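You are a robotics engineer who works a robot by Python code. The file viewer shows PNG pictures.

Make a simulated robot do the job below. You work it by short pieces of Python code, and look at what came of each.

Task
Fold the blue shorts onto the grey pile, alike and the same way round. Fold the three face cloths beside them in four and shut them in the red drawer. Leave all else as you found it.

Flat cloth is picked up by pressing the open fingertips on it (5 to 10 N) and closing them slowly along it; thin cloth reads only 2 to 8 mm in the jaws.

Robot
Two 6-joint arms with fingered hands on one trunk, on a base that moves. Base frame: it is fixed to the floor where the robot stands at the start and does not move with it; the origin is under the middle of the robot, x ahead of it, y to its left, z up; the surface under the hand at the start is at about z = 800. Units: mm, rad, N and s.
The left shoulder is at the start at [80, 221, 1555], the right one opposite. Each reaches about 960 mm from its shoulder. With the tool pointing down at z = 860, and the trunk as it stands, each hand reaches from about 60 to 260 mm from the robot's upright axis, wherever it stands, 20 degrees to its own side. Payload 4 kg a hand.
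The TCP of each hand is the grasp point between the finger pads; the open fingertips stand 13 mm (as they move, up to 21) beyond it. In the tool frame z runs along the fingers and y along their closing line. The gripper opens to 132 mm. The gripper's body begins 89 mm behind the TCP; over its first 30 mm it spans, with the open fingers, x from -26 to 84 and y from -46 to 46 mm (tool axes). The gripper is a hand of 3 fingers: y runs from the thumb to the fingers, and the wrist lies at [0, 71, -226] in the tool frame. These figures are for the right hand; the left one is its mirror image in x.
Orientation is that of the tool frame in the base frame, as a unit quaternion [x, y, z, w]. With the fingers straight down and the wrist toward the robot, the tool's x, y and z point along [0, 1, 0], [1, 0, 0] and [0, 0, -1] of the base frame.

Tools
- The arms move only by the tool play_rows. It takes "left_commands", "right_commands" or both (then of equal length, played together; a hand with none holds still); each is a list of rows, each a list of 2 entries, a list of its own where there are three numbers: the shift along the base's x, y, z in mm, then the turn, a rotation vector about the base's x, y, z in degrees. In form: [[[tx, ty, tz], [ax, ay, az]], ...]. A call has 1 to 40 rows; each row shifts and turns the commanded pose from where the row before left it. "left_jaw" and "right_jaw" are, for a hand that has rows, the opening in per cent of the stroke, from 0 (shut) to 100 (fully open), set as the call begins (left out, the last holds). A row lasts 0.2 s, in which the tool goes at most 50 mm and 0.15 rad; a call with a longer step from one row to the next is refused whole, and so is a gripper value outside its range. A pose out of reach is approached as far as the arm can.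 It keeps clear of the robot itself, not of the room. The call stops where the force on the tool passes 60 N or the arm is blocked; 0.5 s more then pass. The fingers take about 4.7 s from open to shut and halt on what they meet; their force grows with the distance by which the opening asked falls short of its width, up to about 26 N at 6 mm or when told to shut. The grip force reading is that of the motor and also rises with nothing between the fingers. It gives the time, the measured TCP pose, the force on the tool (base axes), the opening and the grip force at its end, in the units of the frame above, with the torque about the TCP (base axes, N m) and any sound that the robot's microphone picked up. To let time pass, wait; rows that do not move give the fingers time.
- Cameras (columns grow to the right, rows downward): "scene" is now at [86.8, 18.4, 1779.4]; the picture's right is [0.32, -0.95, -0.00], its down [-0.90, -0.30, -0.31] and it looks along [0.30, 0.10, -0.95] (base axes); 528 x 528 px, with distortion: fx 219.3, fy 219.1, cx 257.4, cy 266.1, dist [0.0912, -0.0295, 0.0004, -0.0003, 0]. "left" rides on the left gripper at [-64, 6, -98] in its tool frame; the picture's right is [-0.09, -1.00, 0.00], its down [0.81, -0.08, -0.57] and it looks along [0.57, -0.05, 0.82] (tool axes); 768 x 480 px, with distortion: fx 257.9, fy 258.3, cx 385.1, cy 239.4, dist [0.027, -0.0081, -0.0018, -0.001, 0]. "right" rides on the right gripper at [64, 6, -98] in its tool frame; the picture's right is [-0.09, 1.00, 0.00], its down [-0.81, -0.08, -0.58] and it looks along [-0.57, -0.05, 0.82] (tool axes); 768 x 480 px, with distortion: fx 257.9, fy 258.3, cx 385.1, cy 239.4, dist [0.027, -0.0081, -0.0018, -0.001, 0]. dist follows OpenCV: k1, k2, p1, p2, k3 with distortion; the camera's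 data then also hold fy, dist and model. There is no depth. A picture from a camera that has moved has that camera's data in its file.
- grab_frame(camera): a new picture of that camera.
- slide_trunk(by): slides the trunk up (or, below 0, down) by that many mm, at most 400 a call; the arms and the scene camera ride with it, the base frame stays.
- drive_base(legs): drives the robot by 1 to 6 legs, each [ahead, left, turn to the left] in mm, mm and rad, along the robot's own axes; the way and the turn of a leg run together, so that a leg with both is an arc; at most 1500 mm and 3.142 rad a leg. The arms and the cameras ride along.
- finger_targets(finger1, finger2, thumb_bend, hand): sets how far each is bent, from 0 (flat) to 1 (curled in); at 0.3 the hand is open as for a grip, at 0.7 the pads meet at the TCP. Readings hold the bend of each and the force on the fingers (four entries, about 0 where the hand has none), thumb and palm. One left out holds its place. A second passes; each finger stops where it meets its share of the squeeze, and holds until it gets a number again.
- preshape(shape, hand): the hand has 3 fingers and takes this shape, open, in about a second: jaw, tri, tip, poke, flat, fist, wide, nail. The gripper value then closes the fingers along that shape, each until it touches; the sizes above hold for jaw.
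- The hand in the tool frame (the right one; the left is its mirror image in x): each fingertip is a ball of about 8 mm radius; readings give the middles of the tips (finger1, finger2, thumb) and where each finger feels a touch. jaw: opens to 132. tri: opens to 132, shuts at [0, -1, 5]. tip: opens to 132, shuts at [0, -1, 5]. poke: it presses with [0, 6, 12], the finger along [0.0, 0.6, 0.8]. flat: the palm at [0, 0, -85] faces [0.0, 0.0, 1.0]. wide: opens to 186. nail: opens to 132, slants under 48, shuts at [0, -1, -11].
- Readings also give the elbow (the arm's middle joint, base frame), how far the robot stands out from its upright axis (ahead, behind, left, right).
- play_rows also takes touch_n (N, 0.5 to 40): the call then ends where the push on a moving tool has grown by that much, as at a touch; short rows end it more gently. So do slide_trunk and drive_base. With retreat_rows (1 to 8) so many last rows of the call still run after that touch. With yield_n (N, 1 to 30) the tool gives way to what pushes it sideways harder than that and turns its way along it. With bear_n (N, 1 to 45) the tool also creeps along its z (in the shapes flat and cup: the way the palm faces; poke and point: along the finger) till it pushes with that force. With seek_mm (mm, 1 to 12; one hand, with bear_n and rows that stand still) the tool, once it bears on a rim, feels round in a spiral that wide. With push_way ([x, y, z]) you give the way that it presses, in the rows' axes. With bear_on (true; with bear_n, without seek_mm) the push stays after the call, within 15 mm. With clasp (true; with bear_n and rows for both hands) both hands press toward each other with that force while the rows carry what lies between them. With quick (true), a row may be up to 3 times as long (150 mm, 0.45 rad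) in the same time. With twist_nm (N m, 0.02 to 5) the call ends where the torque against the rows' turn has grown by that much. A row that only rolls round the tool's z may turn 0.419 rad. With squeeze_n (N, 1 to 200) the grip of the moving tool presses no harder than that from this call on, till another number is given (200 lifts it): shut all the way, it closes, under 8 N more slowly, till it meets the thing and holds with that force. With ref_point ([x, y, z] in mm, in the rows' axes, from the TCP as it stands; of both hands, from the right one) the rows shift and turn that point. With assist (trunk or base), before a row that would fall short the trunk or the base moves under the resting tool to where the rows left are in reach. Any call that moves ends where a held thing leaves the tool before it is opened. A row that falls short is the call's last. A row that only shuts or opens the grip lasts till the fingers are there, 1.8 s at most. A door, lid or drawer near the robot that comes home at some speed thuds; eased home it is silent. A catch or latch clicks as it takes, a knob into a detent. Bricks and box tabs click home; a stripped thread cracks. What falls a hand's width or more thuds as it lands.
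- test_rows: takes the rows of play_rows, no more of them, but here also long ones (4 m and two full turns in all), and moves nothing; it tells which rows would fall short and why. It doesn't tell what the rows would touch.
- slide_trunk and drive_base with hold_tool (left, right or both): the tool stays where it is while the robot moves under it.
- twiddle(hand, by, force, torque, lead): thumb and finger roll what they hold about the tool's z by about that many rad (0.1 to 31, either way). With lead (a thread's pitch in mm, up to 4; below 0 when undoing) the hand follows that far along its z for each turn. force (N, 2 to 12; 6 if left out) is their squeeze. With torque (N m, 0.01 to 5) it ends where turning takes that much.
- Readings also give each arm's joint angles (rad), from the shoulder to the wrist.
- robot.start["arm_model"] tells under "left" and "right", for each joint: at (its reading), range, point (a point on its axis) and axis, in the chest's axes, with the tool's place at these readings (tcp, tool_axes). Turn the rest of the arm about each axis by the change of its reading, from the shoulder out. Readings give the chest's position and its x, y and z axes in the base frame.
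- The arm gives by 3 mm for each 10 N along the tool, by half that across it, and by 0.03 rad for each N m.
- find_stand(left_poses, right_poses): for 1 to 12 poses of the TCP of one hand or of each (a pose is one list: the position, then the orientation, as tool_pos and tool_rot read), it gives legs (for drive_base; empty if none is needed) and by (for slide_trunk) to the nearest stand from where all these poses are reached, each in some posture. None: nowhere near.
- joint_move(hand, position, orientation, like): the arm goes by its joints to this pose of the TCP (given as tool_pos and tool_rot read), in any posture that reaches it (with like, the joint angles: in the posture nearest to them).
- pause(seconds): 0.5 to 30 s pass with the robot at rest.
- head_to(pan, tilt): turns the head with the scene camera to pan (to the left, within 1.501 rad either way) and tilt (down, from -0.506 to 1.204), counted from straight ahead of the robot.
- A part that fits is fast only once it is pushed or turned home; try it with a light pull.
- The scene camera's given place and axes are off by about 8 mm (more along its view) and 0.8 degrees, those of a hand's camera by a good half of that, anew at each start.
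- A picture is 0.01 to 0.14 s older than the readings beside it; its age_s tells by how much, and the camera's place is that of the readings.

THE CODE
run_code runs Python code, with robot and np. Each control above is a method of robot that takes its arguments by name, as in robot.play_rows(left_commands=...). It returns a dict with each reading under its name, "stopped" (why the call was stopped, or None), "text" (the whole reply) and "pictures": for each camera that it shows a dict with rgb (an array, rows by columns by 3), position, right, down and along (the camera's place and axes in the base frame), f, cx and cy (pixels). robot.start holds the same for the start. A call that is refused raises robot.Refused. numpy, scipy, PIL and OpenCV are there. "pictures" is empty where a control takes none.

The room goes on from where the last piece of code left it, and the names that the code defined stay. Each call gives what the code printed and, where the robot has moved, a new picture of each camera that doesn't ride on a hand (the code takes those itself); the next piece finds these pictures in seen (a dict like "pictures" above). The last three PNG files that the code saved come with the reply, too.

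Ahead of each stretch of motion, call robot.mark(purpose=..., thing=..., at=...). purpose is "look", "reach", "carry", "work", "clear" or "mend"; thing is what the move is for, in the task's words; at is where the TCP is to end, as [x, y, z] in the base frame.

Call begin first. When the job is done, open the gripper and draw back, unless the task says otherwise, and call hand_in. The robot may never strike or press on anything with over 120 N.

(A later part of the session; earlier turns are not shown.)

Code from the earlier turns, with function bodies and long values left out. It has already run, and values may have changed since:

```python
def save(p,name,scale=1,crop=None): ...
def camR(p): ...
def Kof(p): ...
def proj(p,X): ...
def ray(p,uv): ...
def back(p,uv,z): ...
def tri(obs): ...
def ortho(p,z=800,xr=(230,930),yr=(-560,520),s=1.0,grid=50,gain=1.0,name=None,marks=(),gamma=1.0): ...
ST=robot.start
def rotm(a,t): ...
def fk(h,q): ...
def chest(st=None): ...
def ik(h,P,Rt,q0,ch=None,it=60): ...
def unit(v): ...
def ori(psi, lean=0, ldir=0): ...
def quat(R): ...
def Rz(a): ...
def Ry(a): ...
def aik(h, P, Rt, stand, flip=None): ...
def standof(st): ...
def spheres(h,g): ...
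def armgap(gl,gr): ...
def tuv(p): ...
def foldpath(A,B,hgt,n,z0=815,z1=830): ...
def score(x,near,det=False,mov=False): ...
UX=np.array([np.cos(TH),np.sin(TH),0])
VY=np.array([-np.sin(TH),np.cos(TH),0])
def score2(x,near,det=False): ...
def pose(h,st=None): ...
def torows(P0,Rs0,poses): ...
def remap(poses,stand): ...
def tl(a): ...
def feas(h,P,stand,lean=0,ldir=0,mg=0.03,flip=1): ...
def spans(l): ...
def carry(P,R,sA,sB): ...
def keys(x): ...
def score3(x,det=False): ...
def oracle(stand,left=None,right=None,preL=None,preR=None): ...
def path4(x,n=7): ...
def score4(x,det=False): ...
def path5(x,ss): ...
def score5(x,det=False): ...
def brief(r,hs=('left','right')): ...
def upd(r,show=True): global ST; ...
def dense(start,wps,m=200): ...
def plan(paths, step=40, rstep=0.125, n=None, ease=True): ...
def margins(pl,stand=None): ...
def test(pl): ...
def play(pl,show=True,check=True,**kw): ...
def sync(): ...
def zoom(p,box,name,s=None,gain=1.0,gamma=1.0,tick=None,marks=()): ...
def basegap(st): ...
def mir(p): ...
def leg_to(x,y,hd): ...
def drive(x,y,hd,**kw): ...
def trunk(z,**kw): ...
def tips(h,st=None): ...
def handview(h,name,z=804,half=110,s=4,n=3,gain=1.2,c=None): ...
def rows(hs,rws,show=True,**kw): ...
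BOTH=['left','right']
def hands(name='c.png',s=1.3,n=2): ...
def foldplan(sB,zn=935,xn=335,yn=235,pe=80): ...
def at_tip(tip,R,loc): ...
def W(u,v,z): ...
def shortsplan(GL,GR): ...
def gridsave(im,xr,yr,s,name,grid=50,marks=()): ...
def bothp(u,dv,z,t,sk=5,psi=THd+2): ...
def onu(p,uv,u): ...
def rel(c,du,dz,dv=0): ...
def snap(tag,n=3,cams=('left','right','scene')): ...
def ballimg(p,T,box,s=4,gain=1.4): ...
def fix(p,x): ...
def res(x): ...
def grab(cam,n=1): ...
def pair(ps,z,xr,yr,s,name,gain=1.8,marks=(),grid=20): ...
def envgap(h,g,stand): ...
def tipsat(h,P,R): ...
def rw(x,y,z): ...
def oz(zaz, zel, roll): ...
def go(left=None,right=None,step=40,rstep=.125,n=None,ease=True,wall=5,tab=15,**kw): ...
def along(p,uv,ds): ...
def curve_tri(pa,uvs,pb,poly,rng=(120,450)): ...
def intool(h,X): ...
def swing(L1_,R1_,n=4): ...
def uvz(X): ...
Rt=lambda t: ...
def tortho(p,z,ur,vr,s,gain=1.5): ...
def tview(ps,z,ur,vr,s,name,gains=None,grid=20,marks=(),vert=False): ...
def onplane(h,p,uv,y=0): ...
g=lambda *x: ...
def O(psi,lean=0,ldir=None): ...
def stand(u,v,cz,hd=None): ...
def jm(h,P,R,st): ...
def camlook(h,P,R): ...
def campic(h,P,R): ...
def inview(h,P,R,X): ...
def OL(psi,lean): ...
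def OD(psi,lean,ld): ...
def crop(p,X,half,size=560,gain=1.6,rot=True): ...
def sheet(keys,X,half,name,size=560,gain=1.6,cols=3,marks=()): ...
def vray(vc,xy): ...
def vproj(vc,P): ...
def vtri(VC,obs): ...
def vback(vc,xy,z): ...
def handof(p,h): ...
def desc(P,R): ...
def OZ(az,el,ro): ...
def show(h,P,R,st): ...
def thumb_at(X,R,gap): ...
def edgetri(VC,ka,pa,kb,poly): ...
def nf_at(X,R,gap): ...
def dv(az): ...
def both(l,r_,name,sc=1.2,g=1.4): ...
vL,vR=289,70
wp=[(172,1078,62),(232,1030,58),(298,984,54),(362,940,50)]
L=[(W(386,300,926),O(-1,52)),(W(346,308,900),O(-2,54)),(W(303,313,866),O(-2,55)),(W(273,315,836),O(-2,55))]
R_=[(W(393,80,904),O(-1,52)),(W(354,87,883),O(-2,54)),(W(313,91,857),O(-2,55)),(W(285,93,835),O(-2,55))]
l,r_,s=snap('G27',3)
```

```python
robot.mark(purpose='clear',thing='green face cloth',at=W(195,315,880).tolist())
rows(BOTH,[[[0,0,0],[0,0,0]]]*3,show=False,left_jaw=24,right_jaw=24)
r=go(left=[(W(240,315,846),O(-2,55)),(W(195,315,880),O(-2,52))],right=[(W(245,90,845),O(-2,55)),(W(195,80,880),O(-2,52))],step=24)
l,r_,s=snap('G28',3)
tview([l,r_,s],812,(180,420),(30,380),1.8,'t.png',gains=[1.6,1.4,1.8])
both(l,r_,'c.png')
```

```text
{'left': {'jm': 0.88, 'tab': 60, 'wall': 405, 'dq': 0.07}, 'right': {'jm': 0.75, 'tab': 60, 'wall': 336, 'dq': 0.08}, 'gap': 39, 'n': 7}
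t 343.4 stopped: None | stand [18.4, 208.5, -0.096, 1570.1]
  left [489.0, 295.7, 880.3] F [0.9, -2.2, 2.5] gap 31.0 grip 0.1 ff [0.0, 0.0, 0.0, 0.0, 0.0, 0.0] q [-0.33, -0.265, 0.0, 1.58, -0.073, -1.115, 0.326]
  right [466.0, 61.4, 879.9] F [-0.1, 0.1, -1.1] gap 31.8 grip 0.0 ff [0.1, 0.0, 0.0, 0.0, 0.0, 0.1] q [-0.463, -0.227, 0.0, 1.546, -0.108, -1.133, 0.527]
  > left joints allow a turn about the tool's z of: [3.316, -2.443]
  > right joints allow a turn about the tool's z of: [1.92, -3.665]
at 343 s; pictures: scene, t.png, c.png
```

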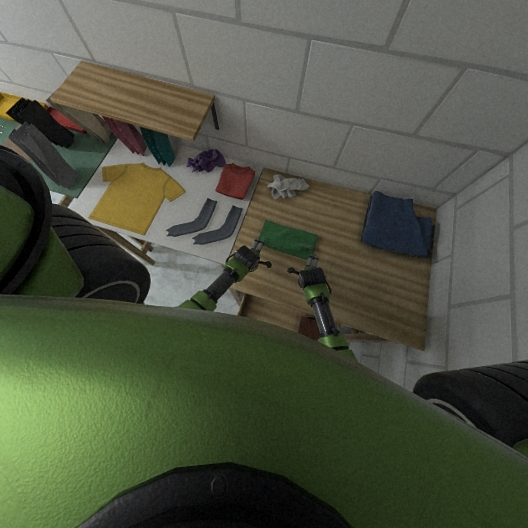

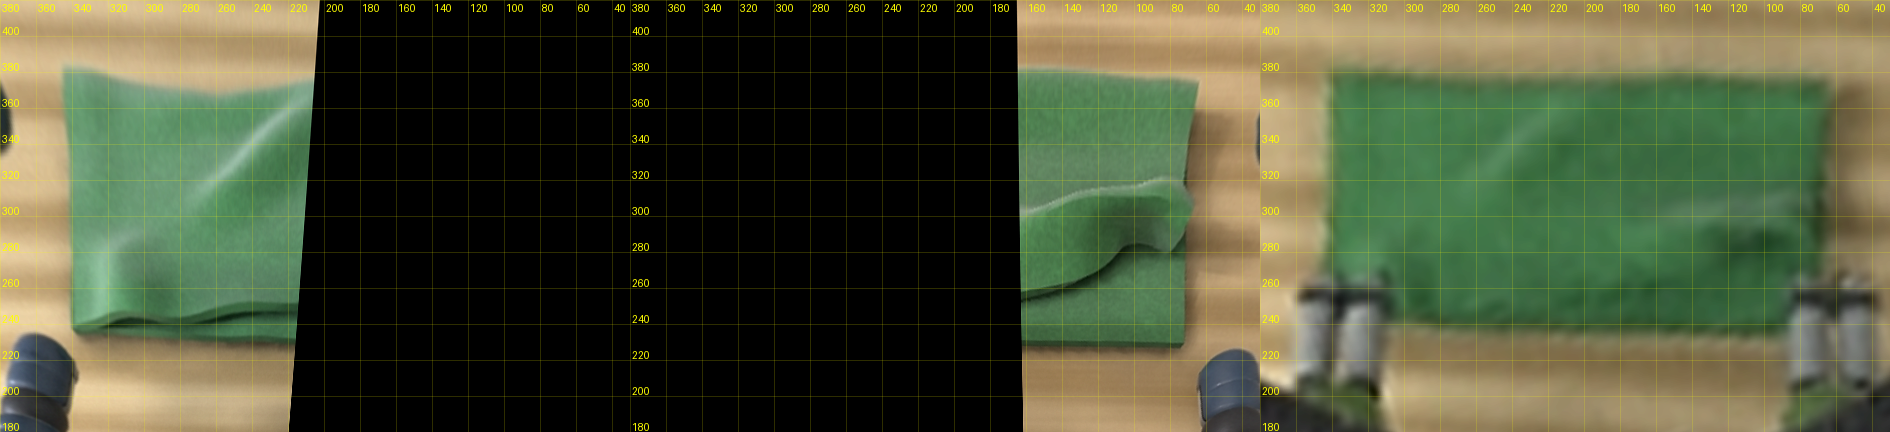

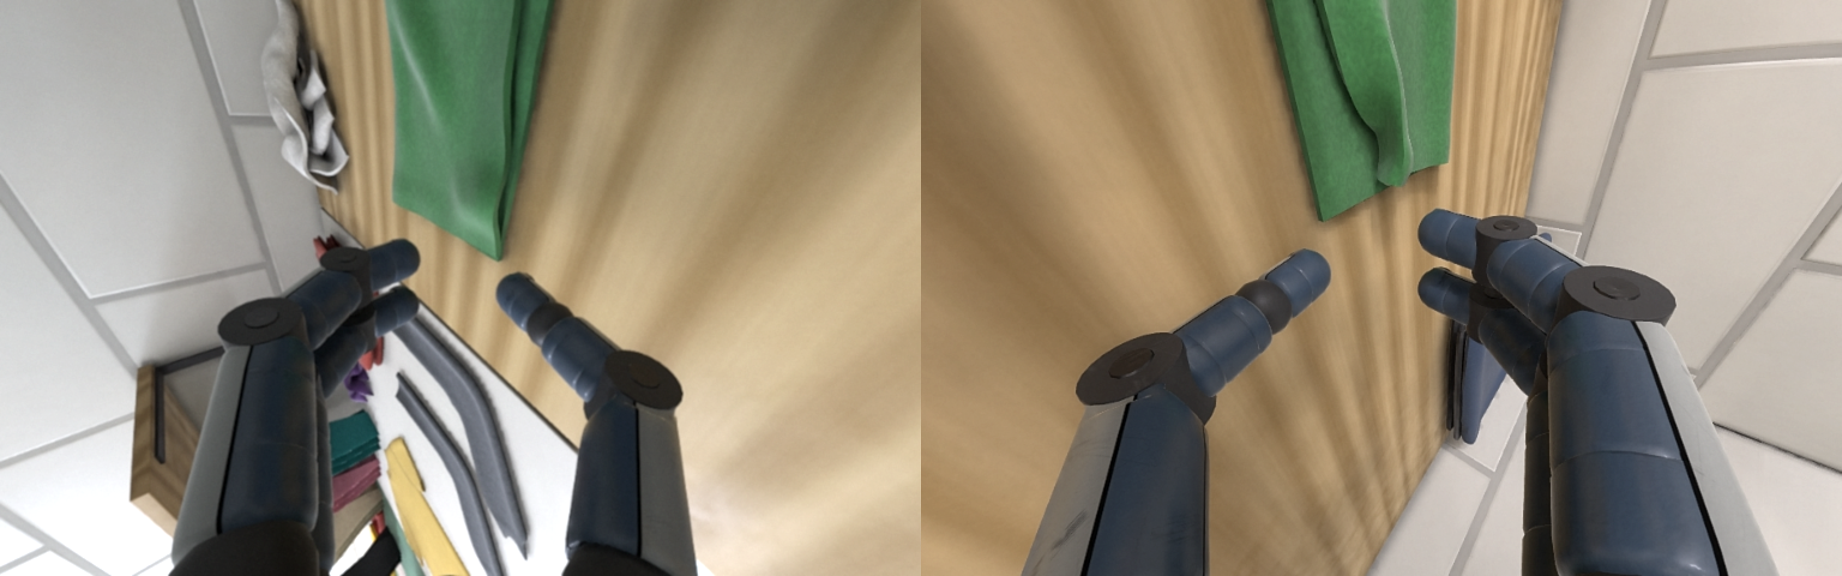

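```python
VG=sheet(['G28r','G28s'],W(280,110,812),70,'g.png',gain=1.7,size=800,cols=2)
```

```text
at 343 s; pictures: g.png
```

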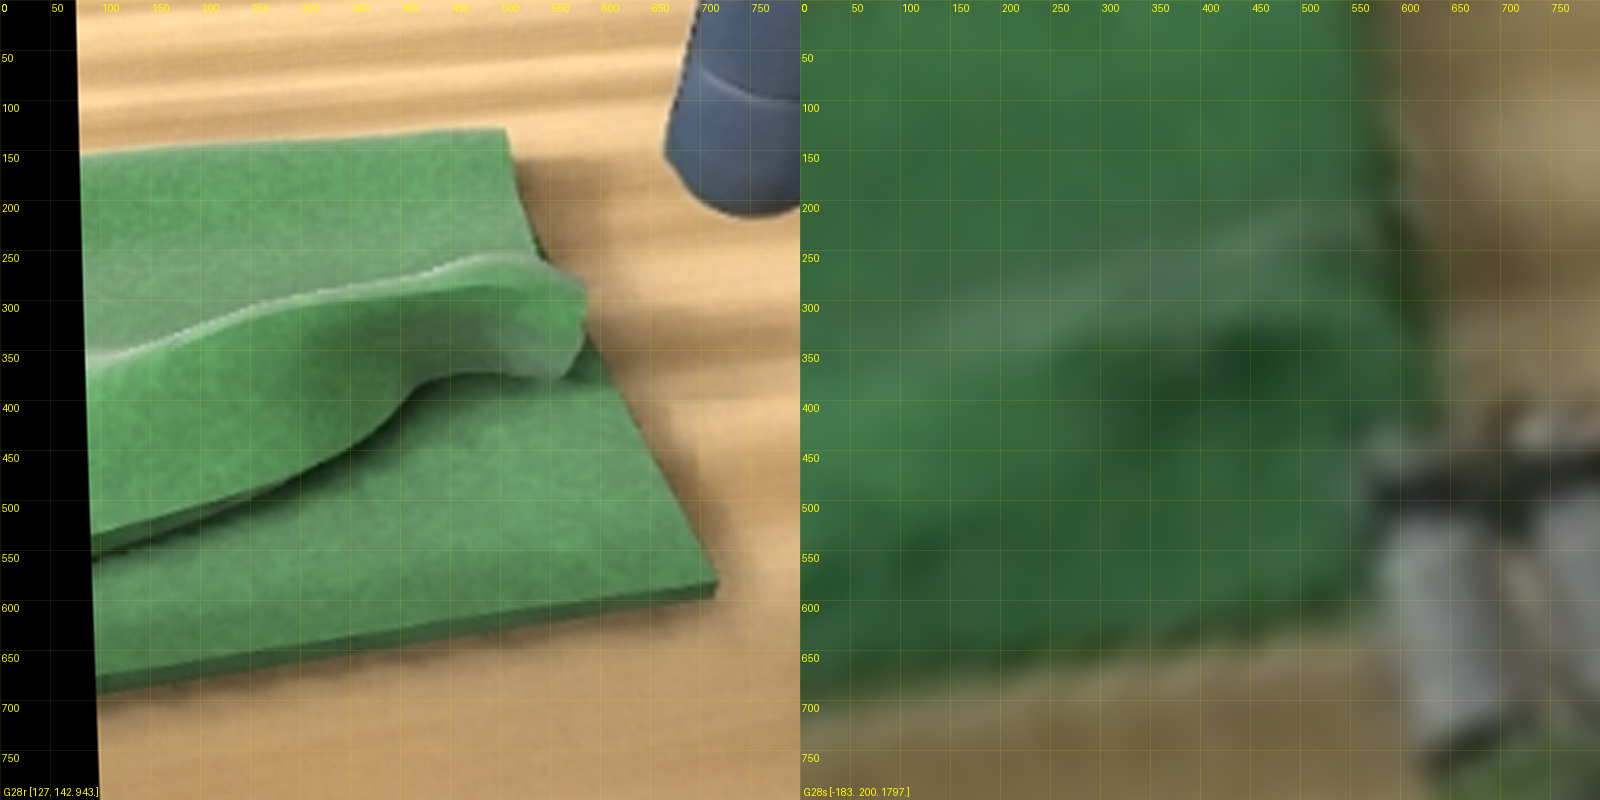

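```python
for cz in (1470,1440):
    st=stand(-266,185,cz); print('cz',cz)
    for P,R in [(W(306,207,820),O(-92,0)),(W(306,207,850),O(-92,0)),(W(310,190,900),OD(-105,8,-30)),(W(315,160,955),OD(-135,15,-20)),(W(325,112,952),OL(-180,20)),(W(292,112,928),OL(-180,34)),(W(248,112,897),OL(-180,48)),(W(195,112,864),OL(-180,59)),(W(140,112,842),OL(-180,62))]: show('left',P,R,st)
    for su in (-410,-450,-490):
        st=stand(su,185,cz); print(' base',su)
        for P,R in [(W(20,112,842),OL(-180,62)),(W(-25,112,833),OL(-180,58)),(W(-70,112,808),OL(-180,52)),(W(-124,112,739),OL(-180,32)),(W(-152,112,800),OL(-180,30))]: show('left',P,R,st)
```

```text
cz 1470
left [306. 207. 820.] az0 el-90 roll92 jm 0.17 [-0.5   0.62  0.    0.64 -0.61 -1.61 -1.02] [ 97. 346. 120.]
left [306. 207. 850.] az0 el-90 roll92 jm 0.29 [-0.5   0.56  0.    0.83 -0.62 -1.72 -1.1 ] [127. 346. 116.]
left [310. 190. 900.] az-30 el-82 roll75 jm 0.32 [-0.53  0.41  0.    1.23 -0.68 -1.69 -1.31] [168. 347. 100.]
left [315. 160. 955.] az-20 el-75 roll115 jm 0.57 [-0.6   0.29  0.    1.51 -0.76 -1.43 -1.7 ] [213. 347.  87.]
left [325. 112. 952.] az-0 el-70 roll-180 jm 0.71 [-0.67  0.25  0.    1.5  -0.72 -0.95 -2.29] [221. 341.  80.]
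left [292. 112. 928.] az-0 el-56 roll-180 jm 1.06 [-0.78  0.1   0.    1.51 -1.16 -0.83 -1.89] [184. 378.  72.]
left [248. 112. 897.] az-0 el-42 roll-180 jm 0.95 [-0.92  0.    0.    1.38 -1.67 -0.93 -1.36] [133. 423.  63.]
left [195. 112. 864.] az-0 el-31 roll-180 jm 0.78 [-1.09 -0.01  0.    1.15 -1.94 -1.21 -1.04] [ 69. 476.  47.]
left [140. 112. 842.] az0 el-28 roll-180 jm 0.59 [-1.25 -0.01  0.    1.03 -1.92 -1.42 -0.96] [ 50. 518.  23.]
 base -410
left [ 20. 112. 842.] az0 el-28 roll-180 jm 0.56 [-1.18  0.02  0.    1.   -1.96 -1.36 -0.94] [ 74. 518.  33.]
left [-25. 112. 833.] az-0 el-32 roll-180 jm 0.56 [-1.31 -0.03  0.    1.09 -1.83 -1.41 -1.02] [100. 518.  16.]
left [-70. 112. 808.] az-0 el-38 roll-180 jm 0.44 [-1.43 -0.05  0.    1.1  -1.67 -1.47 -1.04] [123. 518.  -7.]
left [-124.  112.  739.] az0 el-58 roll-180 jm 0.4 [-1.47 -0.06  0.    1.12 -1.34 -1.33 -1.1 ] [128. 518. -14.]
left [-152.  112.  800.] az-0 el-60 roll-180 jm 0.32 [-1.54 -0.16  0.    1.44 -1.24 -1.45 -1.31] [175. 518. -32.]
 base -450
left [ 20. 112. 842.] az0 el-28 roll-180 jm 0.47 [-1.07  0.07  0.    0.94 -2.03 -1.28 -0.89] [ 74. 518.  46.]
left [-25. 112. 833.] az-0 el-32 roll-180 jm 0.62 [-1.18  0.    0.    1.05 -1.9  -1.31 -0.98] [100. 518.  32.]
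left [-70. 112. 808.] az-0 el-38 roll-180 jm 0.57 [-1.3  -0.03  0.    1.08 -1.74 -1.35 -1.03] [123. 518.  17.]
left [-124.  112.  739.] az0 el-58 roll-180 jm 0.53 [-1.34 -0.04  0.    1.1  -1.4  -1.22 -1.12] [128. 518.  10.]
left [-152.  112.  800.] az-0 el-60 roll-180 jm 0.46 [-1.41 -0.15  0.    1.44 -1.28 -1.33 -1.35] [175. 518.  -1.]
 base -490
left [ 20. 112. 842.] az0 el-28 roll-180 jm 0.36 [-0.97  0.14  0.    0.85 -2.11 -1.22 -0.83] [ 74. 518.  55.]
left [-25. 112. 833.] az-0 el-32 roll-180 jm 0.54 [-1.07  0.05  0.    0.99 -1.96 -1.23 -0.94] [100. 518.  46.]
left [-70. 112. 808.] az-0 el-38 roll-180 jm 0.6 [-1.18  0.01  0.    1.04 -1.81 -1.25 -1.  ] [123. 518.  33.]
left [-124.  112.  739.] az0 el-58 roll-180 jm 0.64 [-1.21 -0.01  0.    1.06 -1.46 -1.11 -1.14] [128. 518.  29.]
left [-152.  112.  800.] az-0 el-60 roll-180 jm 0.59 [-1.28 -0.13  0.    1.41 -1.3  -1.21 -1.38] [175. 518.  20.]
cz 1440
left [306. 207. 820.] az0 el-90 roll92 jm 0.29 [-0.5   0.56  0.    0.83 -0.62 -1.72 -1.1 ] [ 97. 346. 116.]
left [306. 207. 850.] az0 el-90 roll92 jm 0.2 [-0.5   0.53  0.    0.97 -0.63 -1.81 -1.16] [127. 346. 113.]
left [310. 190. 900.] az-30 el-82 roll75 jm 0.25 [-0.53  0.41  0.    1.32 -0.69 -1.76 -1.37] [168. 347. 100.]
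left [315. 160. 955.] az-20 el-75 roll115 jm 0.51 [-0.6   0.31  0.    1.58 -0.75 -1.49 -1.76] [213. 347.  88.]
left [325. 112. 952.] az-0 el-70 roll-180 jm 0.64 [-0.67  0.26  0.    1.57 -0.69 -1.01 -2.36] [221. 341.  81.]
left [292. 112. 928.] az-0 el-56 roll-180 jm 0.97 [-0.78  0.09  0.    1.6  -1.09 -0.87 -1.99] [184. 378.  72.]
left [248. 112. 897.] az-0 el-42 roll-180 jm 0.95 [-0.92 -0.02  0.    1.5  -1.6  -0.92 -1.48] [133. 423.  64.]
left [195. 112. 864.] az-0 el-31 roll-180 jm 0.78 [-1.09 -0.05  0.    1.3  -1.9  -1.17 -1.14] [ 69. 476.  47.]
left [140. 112. 842.] az0 el-28 roll-180 jm 0.62 [-1.25 -0.06  0.    1.2  -1.9  -1.38 -1.07] [ 50. 518.  26.]
 base -410
left [ 20. 112. 842.] az0 el-28 roll-180 jm 0.69 [-1.18 -0.04  0.    1.17 -1.94 -1.32 -1.05] [ 74. 518.  34.]
left [-25. 112. 833.] az-0 el-32 roll-180 jm 0.56 [-1.31 -0.09  0.    1.25 -1.81 -1.39 -1.12] [100. 518.  16.]
left [-70. 112. 808.] az-0 el-38 roll-180 jm 0.44 [-1.43 -0.11  0.    1.26 -1.66 -1.46 -1.15] [123. 518.  -6.]
left [-124.  112.  739.] az0 el-58 roll-180 jm 0.4 [-1.47 -0.11  0.    1.27 -1.32 -1.36 -1.21] [128. 518. -14.]
left [-152.  112.  800.] az-0 el-60 roll-180 jm 0.32 [-1.54 -0.19  0.    1.56 -1.23 -1.48 -1.39] [175. 518. -32.]
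 base -450
left [ 20. 112. 842.] az0 el-28 roll-180 jm 0.73 [-1.07  0.01  0.    1.12 -2.   -1.23 -1.  ] [ 74. 518.  49.]
left [-25. 112. 833.] az-0 el-32 roll-180 jm 0.68 [-1.18 -0.05  0.    1.21 -1.87 -1.28 -1.09] [100. 518.  34.]
left [-70. 112. 808.] az-0 el-38 roll-180 jm 0.57 [-1.3  -0.08  0.    1.24 -1.72 -1.34 -1.13] [123. 518.  17.]
left [-124.  112.  739.] az0 el-58 roll-180 jm 0.53 [-1.34 -0.09  0.    1.26 -1.36 -1.24 -1.23] [128. 518.  10.]
left [-152.  112.  800.] az-0 el-60 roll-180 jm 0.46 [-1.41 -0.18  0.    1.55 -1.26 -1.35 -1.43] [175. 518.  -1.]
 base -490
left [ 20. 112. 842.] az0 el-28 roll-180 jm 0.62 [-0.97  0.07  0.    1.05 -2.06 -1.15 -0.95] [ 74. 518.  58.]
left [-25. 112. 833.] az-0 el-32 roll-180 jm 0.79 [-1.07 -0.01  0.    1.16 -1.92 -1.19 -1.05] [100. 518.  49.]
left [-70. 112. 808.] az-0 el-38 roll-180 jm 0.69 [-1.18 -0.05  0.    1.2  -1.77 -1.23 -1.11] [123. 518.  35.]
left [-124.  112.  739.] az0 el-58 roll-180 jm 0.66 [-1.21 -0.06  0.    1.22 -1.41 -1.13 -1.26] [128. 518.  31.]
left [-152.  112.  800.] az-0 el-60 roll-180 jm 0.59 [-1.28 -0.16  0.    1.53 -1.27 -1.23 -1.48] [175. 518.  20.]
at 343 s; pictures: none, as the robot has not moved
```

```python
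L=[(W(235,280,925),OD(-30,36,-15)),(W(280,235,950),OD(-65,16,-25)),(W(306,207,952),O(-92,0))]
R_=[(W(180,35,930),OZ(5,-36,28)),(W(172,-15,980),OZ(14,-31,57)),(W(170,-55,1015),OZ(22,-26,85))]
robot.mark(purpose='reach',thing='green face cloth',at=W(306,207,819).tolist())
r=go(left=L,right=R_,step=40,rstep=.14,left_jaw=45)
r=trunk(1460)
l,r_,s=snap('G29',3)
print([uvz(t) for t in tips('left')])
tview([l,r_,s],812,(200,420),(30,380),1.8,'t.png',gains=[1.8,1.4,1.8],marks=[np.r_[t[:2],812] for t in tips('left')])
```

```text
{'left': {'jm': 0.18, 'tab': 117, 'wall': 346, 'dq': 0.13}, 'right': {'jm': 0.26, 'tab': 114, 'wall': 210, 'dq': 0.11}, 'gap': 56, 'n': 15}
t 347.7 stopped: None | stand [20.0, 207.1, -0.096, 1570.1]
  left [590.0, 177.4, 952.4] F [5.5, 3.7, -1.0] gap 58.9 grip 0.1 ff [0.0, 0.1, 0.0, 0.0, 0.0, 0.0] q [-0.497, 0.532, 0.0, 0.892, -0.627, -1.745, -1.112]
  right [429.1, -70.8, 1014.6] F [-1.7, 0.3, -1.0] gap 31.8 grip 0.1 ff [0.0, 0.0, 0.1, 0.0, 0.2, 0.0] q [0.672, -0.321, 0.0, 1.758, 1.14, -1.752, 0.014]
  > left joints allow a turn about the tool's z of: [1.745, -4.189]
  > right joints allow a turn about the tool's z of: [1.571, -1.222]
t 349.6 stopped: None | stand [19.9, 207.3, -0.096, 1460.0]
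  left [589.7, 177.5, 843.3] F [6.0, 3.5, 0.0] gap 58.9 grip 0.0 ff [0.0, 0.1, 0.0, 0.1, 0.0, 0.0] q [-0.497, 0.531, 0.0, 0.899, -0.627, -1.749, -1.114]
  right [428.6, -70.3, 905.6] F [-1.7, -0.1, -1.2] gap 31.8 grip 0.1 ff [0.0, 0.0, 0.1, 0.0, 0.0, 0.1] q [0.672, -0.323, 0.0, 1.763, 1.14, -1.754, 0.016]
[array([293., 170., 838.]), array([317., 170., 838.]), array([307., 246., 840.])]
at 350 s; pictures: scene, t.png
```

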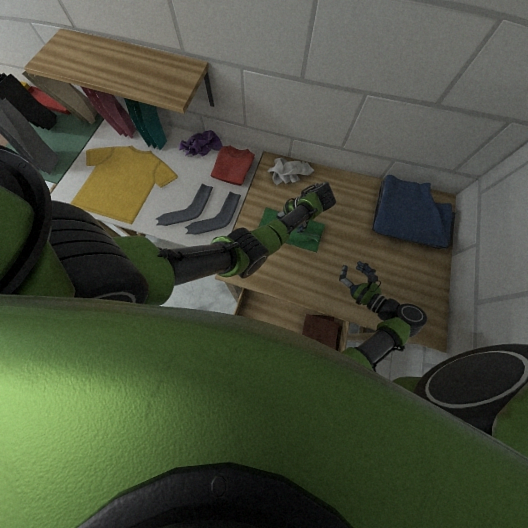

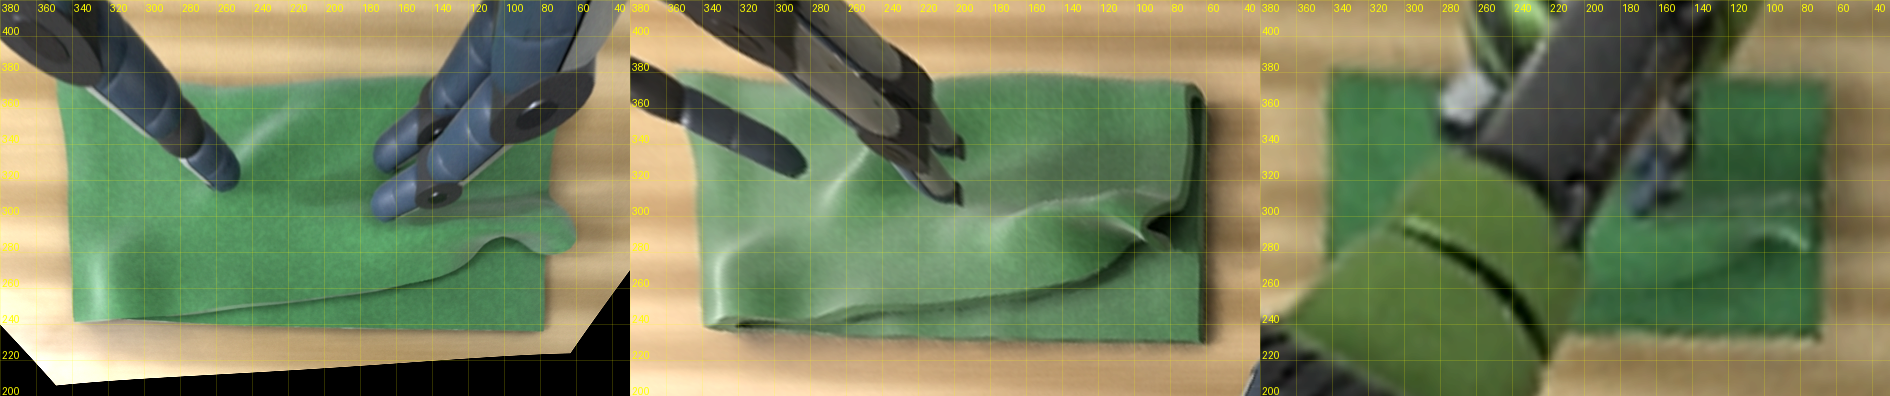

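```python
VG=sheet(['G29r','G29l'],W(295,100,815),65,'g.png',gain=1.6,size=850,cols=2)
```

```text
at 350 s; pictures: g.png
```

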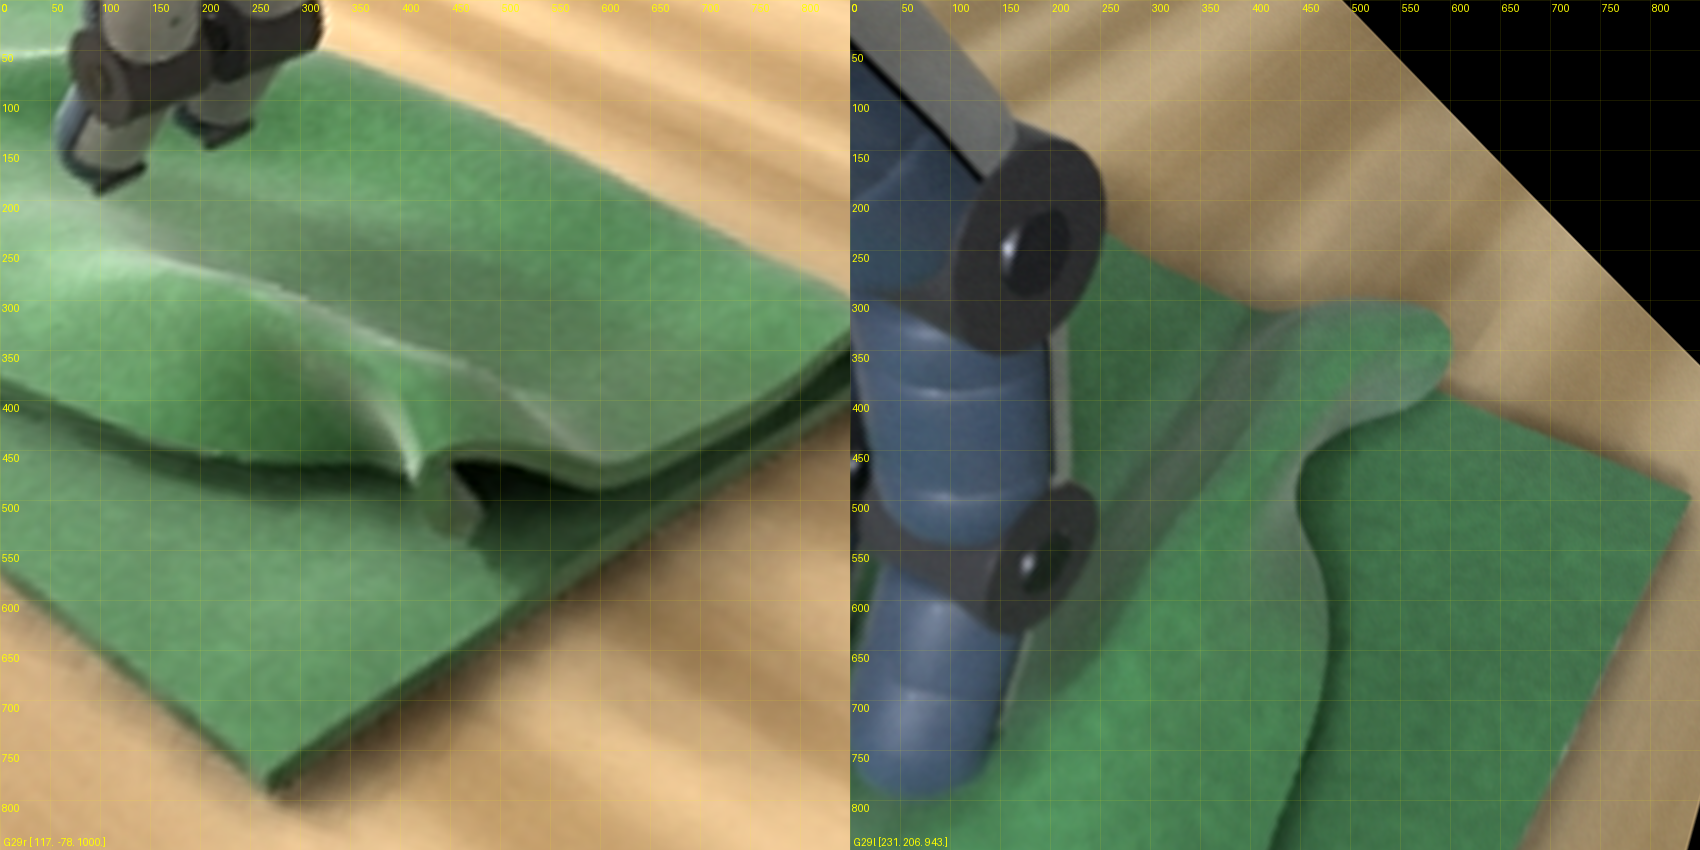

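```python
def onv(vc,px,v):
    d=vray(vc,px);p0=vc['pos'];t=(v-uvz(p0)[1])/(d@VY);return p0+d*t
ap=vtri(VG,{'G29r':(414,478),'G29l':(600,340)})
bc=vtri(VG,{'G29r':(265,778),'G29l':(840,495)})
for nm,px in [('apex out',(412,470)),('apex top',(450,440)),('apex in',(452,463)),('corner',(470,542)),('corner2',(430,530)),('under mid',(520,470)),('low top',(600,462)),('low under',(600,490)),('bottom top',(560,560)),('fold',(845,335))]:
    print(nm,uvz(onv(VG['G29r'],px,73)),uvz(onv(VG['G29r'],px,79)))
```

```text
[275.  81. 826.] [array([ 4., -4.]), array([3., 4.])]
[236.  70. 804.] [array([ 3., -2.]), array([2., 2.])]
apex out [266.  73. 837.] [271.  79. 831.]
apex top [273.  73. 838.] [279.  79. 832.]
apex in [273.  73. 834.] [279.  79. 828.]
corner [277.  73. 818.] [283.  79. 811.]
corner2 [269.  73. 825.] [275.  79. 818.]
under mid [287.  73. 825.] [293.  79. 819.]
low top [304.  73. 817.] [312.  79. 810.]
low under [305.  73. 812.] [312.  79. 804.]
bottom top [296.  73. 803.] [304.  79. 796.]
fold [367.  73. 810.] [377.  79. 803.]
at 350 s; pictures: none, as the robot has not moved
```

```python
Rv=O(-182,0)
for P in [W(280,93,826),W(250,93,826)]: show('left',P,Rv,standof(ST))
robot.mark(purpose='mend',thing='green face cloth',at=W(280,93,826).tolist())
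r=go(left=[(W(295,150,858),O(-130,0)),(W(283,100,856),O(-172,0)),(W(280,93,826),Rv)],step=30,rstep=.14,left_jaw=26)
l,r_,s=snap('G30',2)
print([uvz(t) for t in tips('left')])
VG=sheet(['G30r','G30l'],W(280,95,815),65,'g.png',gain=1.6,size=750,cols=2)
```

```text
left [280.  93. 826.] az0 el-90 roll-178 jm 0.67 [-0.66  0.35  0.    1.12 -0.49 -0.94 -2.33] [103. 372.  84.]
left [250.  93. 826.] az0 el-90 roll-178 jm 0.69 [-0.7   0.28  0.    1.23 -0.5  -0.98 -2.31] [103. 402.  79.]
{'left': {'jm': 0.28, 'tab': 103, 'wall': 346, 'dq': 0.12}, 'gap': 102, 'n': 14}
t 352.9 stopped: None | stand [19.4, 207.2, -0.096, 1460.0]
  left [552.4, 66.4, 824.8] F [8.1, 4.2, -0.4] gap 34.2 grip 0.1 ff [0.0, 0.0, 0.0, 0.0, 0.1, 0.0] q [-0.66, 0.346, 0.0, 1.134, -0.483, -0.944, -2.337]
  right [428.7, -70.4, 904.9] F [-2.0, 0.2, -1.0] gap 31.8 grip 0.1 ff [0.1, 0.0, 0.0, 0.1, 0.0, 0.0] q [0.67, -0.321, 0.0, 1.759, 1.14, -1.752, 0.014]
  > left joints allow a turn about the tool's z of: [0.349, -1.396]
[array([255., 107., 820.]), array([254.,  82., 820.]), array([306.,  93., 821.])]
at 353 s; pictures: scene, g.png
```

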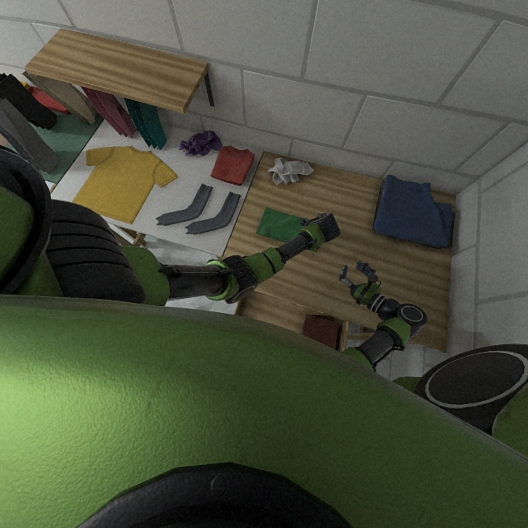

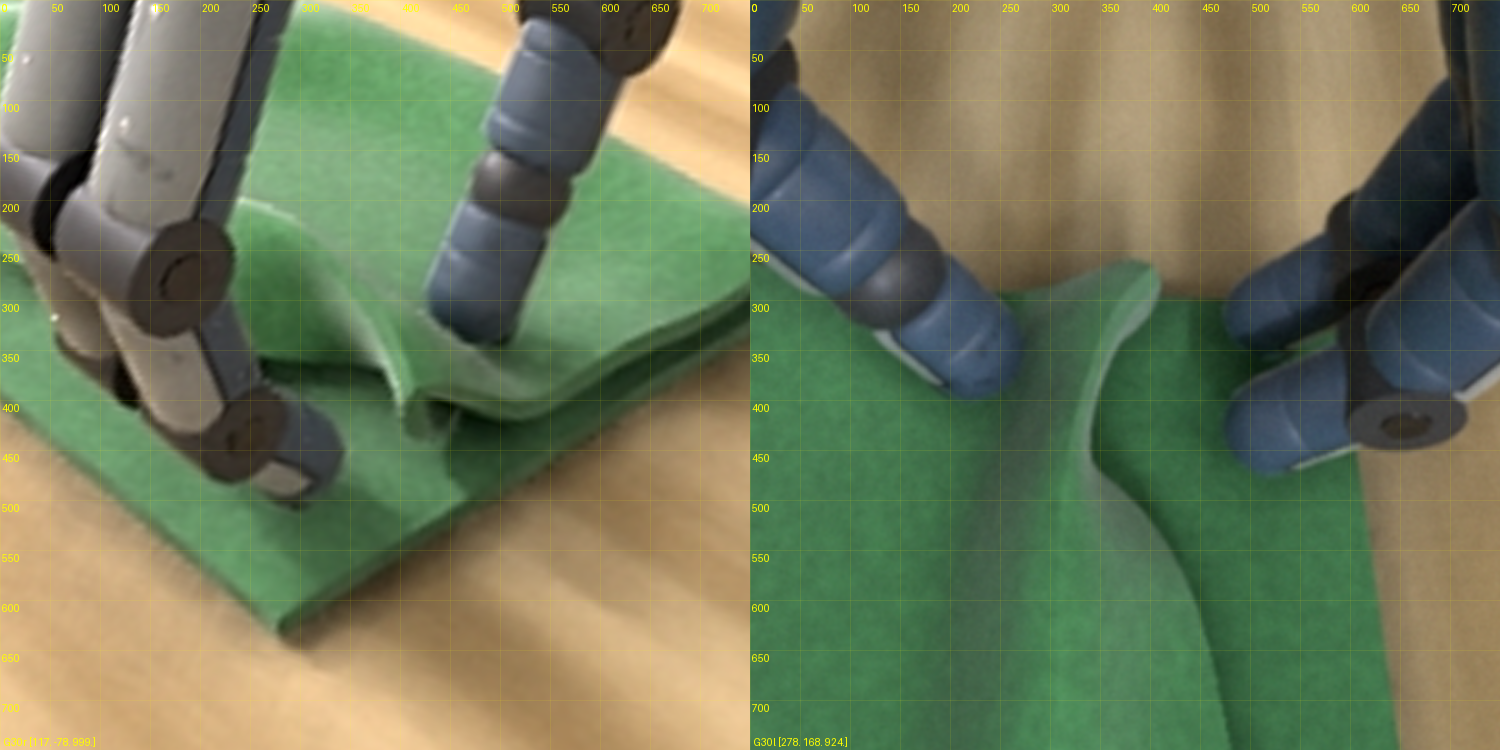

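```python
robot.mark(purpose='mend',thing='green face cloth',at=W(250,93,824).tolist())
r=go(left=[(W(270,93,824.5),Rv),(W(249,93,824.5),Rv)],n=5)
l,r_,s=snap('G31',2)
print([uvz(t) for t in tips('left')])
VG=sheet(['G31r','G31l'],W(270,105,815),85,'g.png',gain=1.6,size=750,cols=2)
tview([r_,s],812,(200,420),(30,380),2.2,'t.png',gains=[1.4,1.8])
```

```text
{'left': {'jm': 0.67, 'tab': 101, 'wall': 375, 'dq': 0.03}, 'gap': 85, 'n': 5}
t 354.3 stopped: None | stand [19.1, 207.3, -0.096, 1460.0]
  left [522.1, 68.7, 823.7] F [8.1, 4.6, -0.6] gap 34.4 grip 0.0 ff [0.0, 0.0, 0.0, 0.1, 0.1, 0.0] q [-0.7, 0.272, 0.0, 1.237, -0.496, -0.988, -2.309]
  right [428.6, -70.4, 904.8] F [-1.9, 0.2, -1.4] gap 31.8 grip 0.1 ff [0.1, 0.1, 0.1, 0.1, 0.0, 0.0] q [0.67, -0.321, 0.0, 1.759, 1.14, -1.752, 0.014]
  > left joints allow a turn about the tool's z of: [0.349, -1.92]
[array([225., 106., 819.]), array([224.,  82., 819.]), array([275.,  92., 820.])]
at 354 s; pictures: scene, g.png, t.png
```

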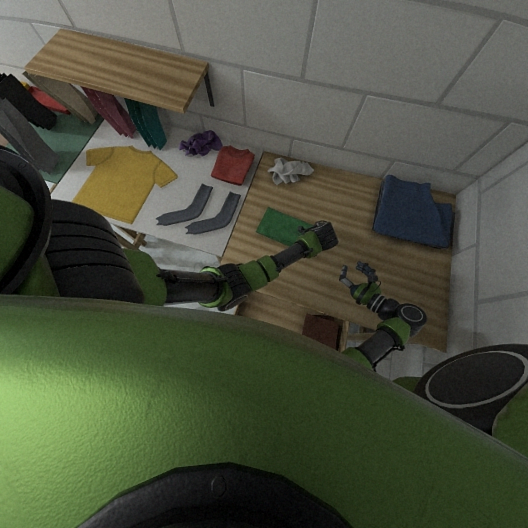

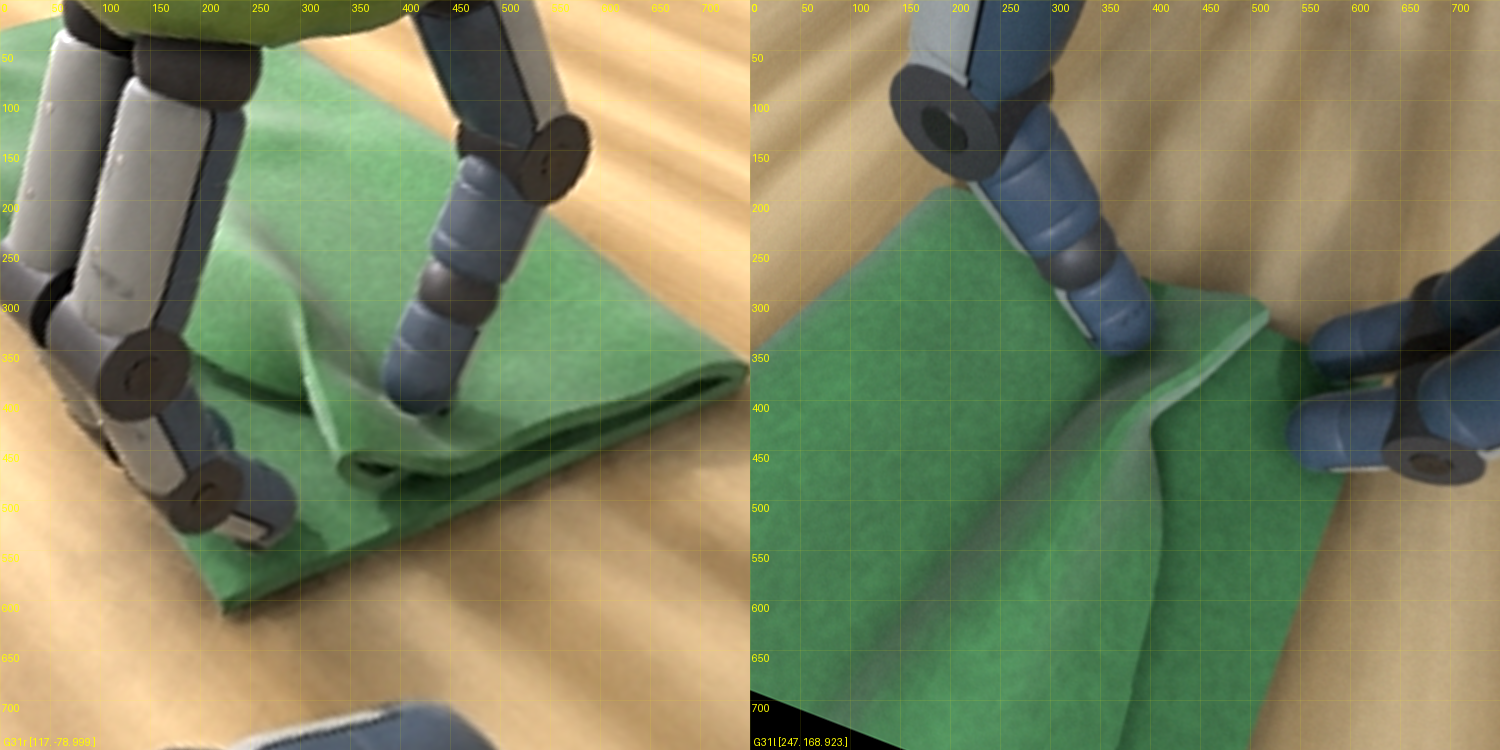

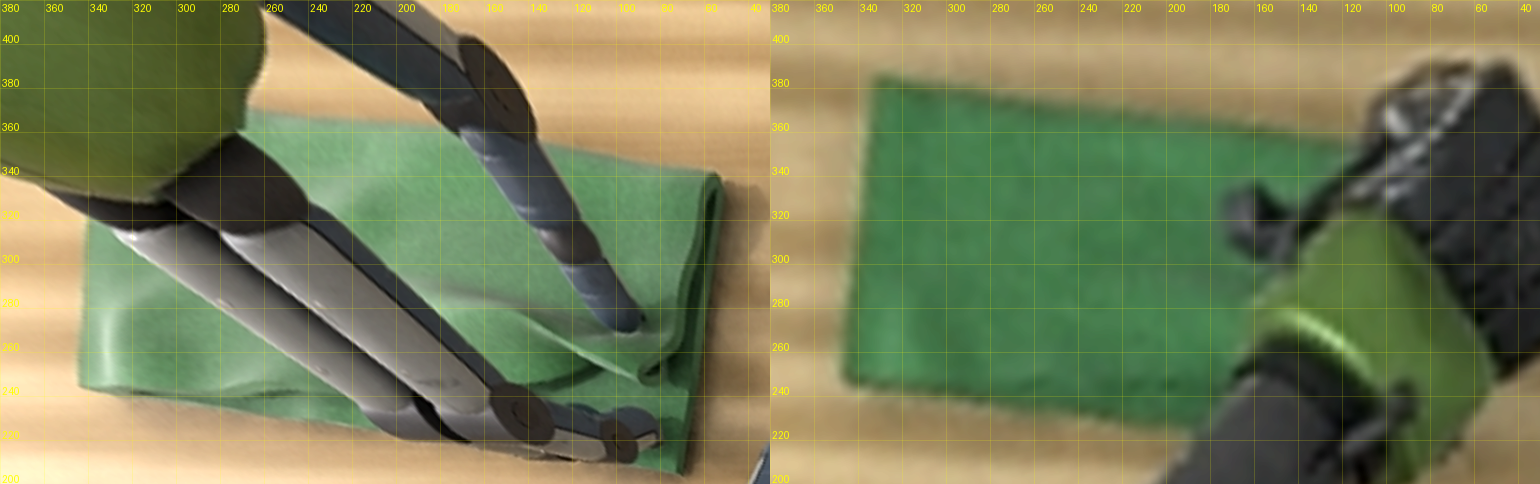

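```python
robot.mark(purpose='mend',thing='green face cloth',at=W(266,93,821).tolist())
a=UX*2.8
r=rows(['left'],[[[0,0,-2],[0,0,0]]]+[[[a[0],a[1],0],[0,0,0]]]*6,left_jaw=2)
l,r_,s=snap('G32',2)
print([uvz(t) for t in tips('left')])
VG=sheet(['G32r','G32l'],W(262,100,815),70,'g.png',gain=1.6,size=750,cols=2)
```

```text
t 356.4 stopped: None | stand [19.1, 207.3, -0.096, 1460.0]
  left [538.4, 67.1, 821.8] F [7.2, 4.6, -0.5] gap 5.8 grip 14.7 ff [0.1, 0.0, 0.0, 0.0, 0.0, 0.1] q [-0.677, 0.314, 0.0, 1.173, -0.49, -0.958, -2.32]
  right [428.6, -70.4, 904.9] F [-1.8, 0.2, -1.3] gap 31.8 grip 0.0 ff [0.1, 0.0, 0.0, 0.1, 0.0, 0.0] q [0.67, -0.321, 0.0, 1.759, 1.14, -1.752, 0.014]
  > left joints allow a turn about the tool's z of: [0.349, -1.571]
[array([257., 105., 818.]), array([257.,  81., 818.]), array([275.,  92., 819.])]
at 356 s; pictures: scene, g.png
```

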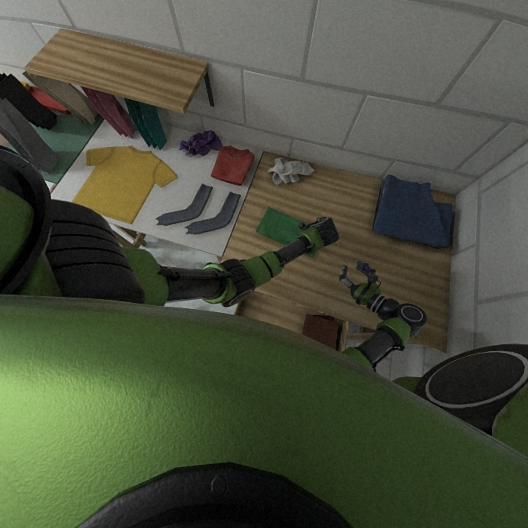

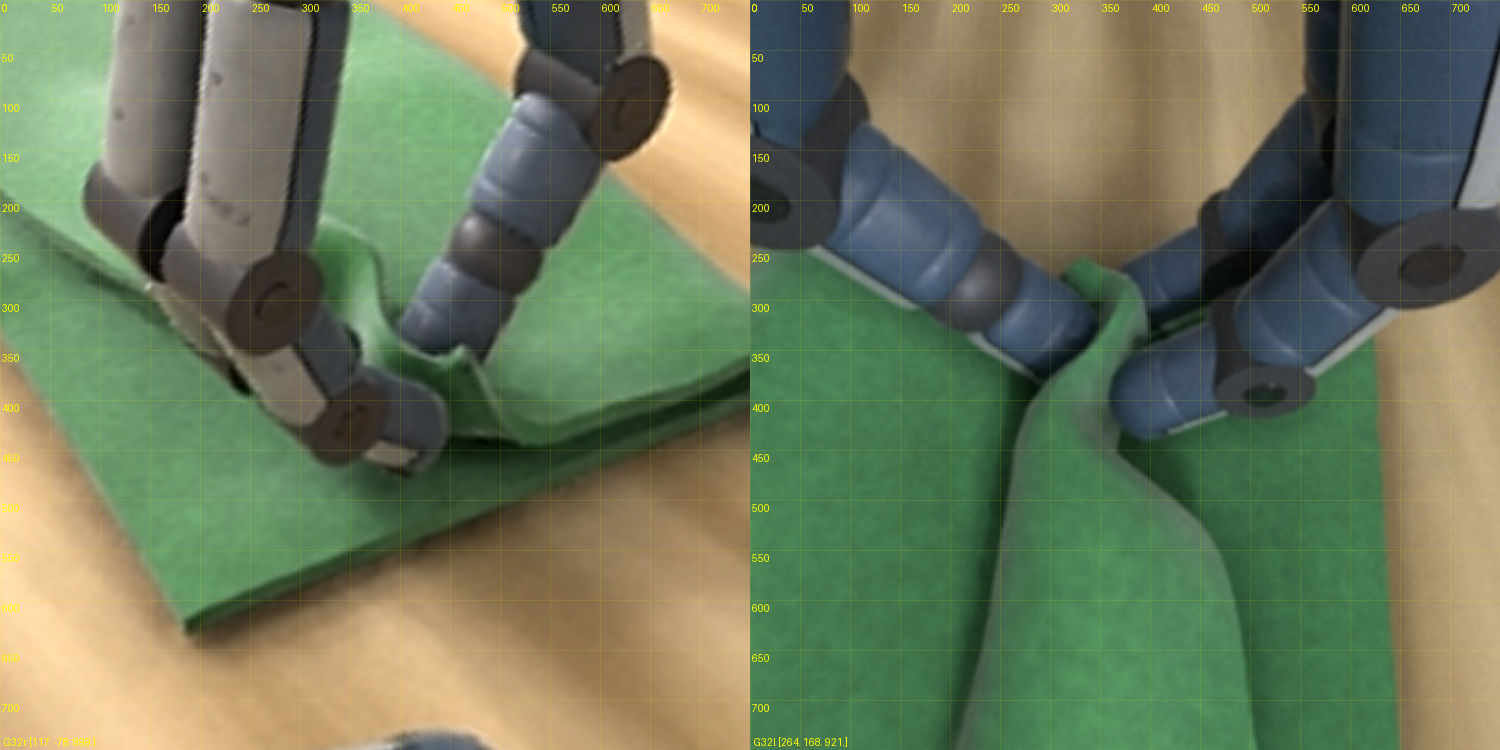

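```python
r=go(left=[(W(274,93,848),OL(-184,5)),(W(262,95,868),OL(-186,18)),(W(240,98,852),OL(-188,30)),(W(228,98,830),OL(-188,35))],step=16,rstep=.1)
l,r_,s=snap('G33',2)
VG=sheet(['G33r','G33l'],W(240,110,815),90,'g.png',gain=1.6,size=750,cols=2)
tview([r_,s],810,(180,420),(30,380),2.2,'t.png',gains=[1.4,1.8])
```

```text
{'left': {'jm': 0.66, 'tab': 84, 'wall': 381, 'dq': 0.18}, 'gap': 69, 'n': 10}
t 359.0 stopped: None | stand [18.6, 207.6, -0.096, 1460.0]
  left [501.4, 75.6, 829.8] F [7.5, 3.5, -2.4] gap 5.2 grip 10.6 ff [0.0, 0.0, 0.1, 0.0, 0.1, 0.0] q [-0.913, 0.024, 0.0, 1.33, -1.407, -0.798, -1.613]
  right [428.8, -70.3, 904.8] F [-1.6, -0.1, -1.2] gap 31.8 grip 0.0 ff [0.1, 0.1, 0.0, 0.0, 0.0, 0.0] q [0.67, -0.319, 0.0, 1.758, 1.14, -1.752, 0.016]
  > left joints allow a turn about the tool's z of: [0.524, -5.236]
at 359 s; pictures: scene, g.png, t.png
```

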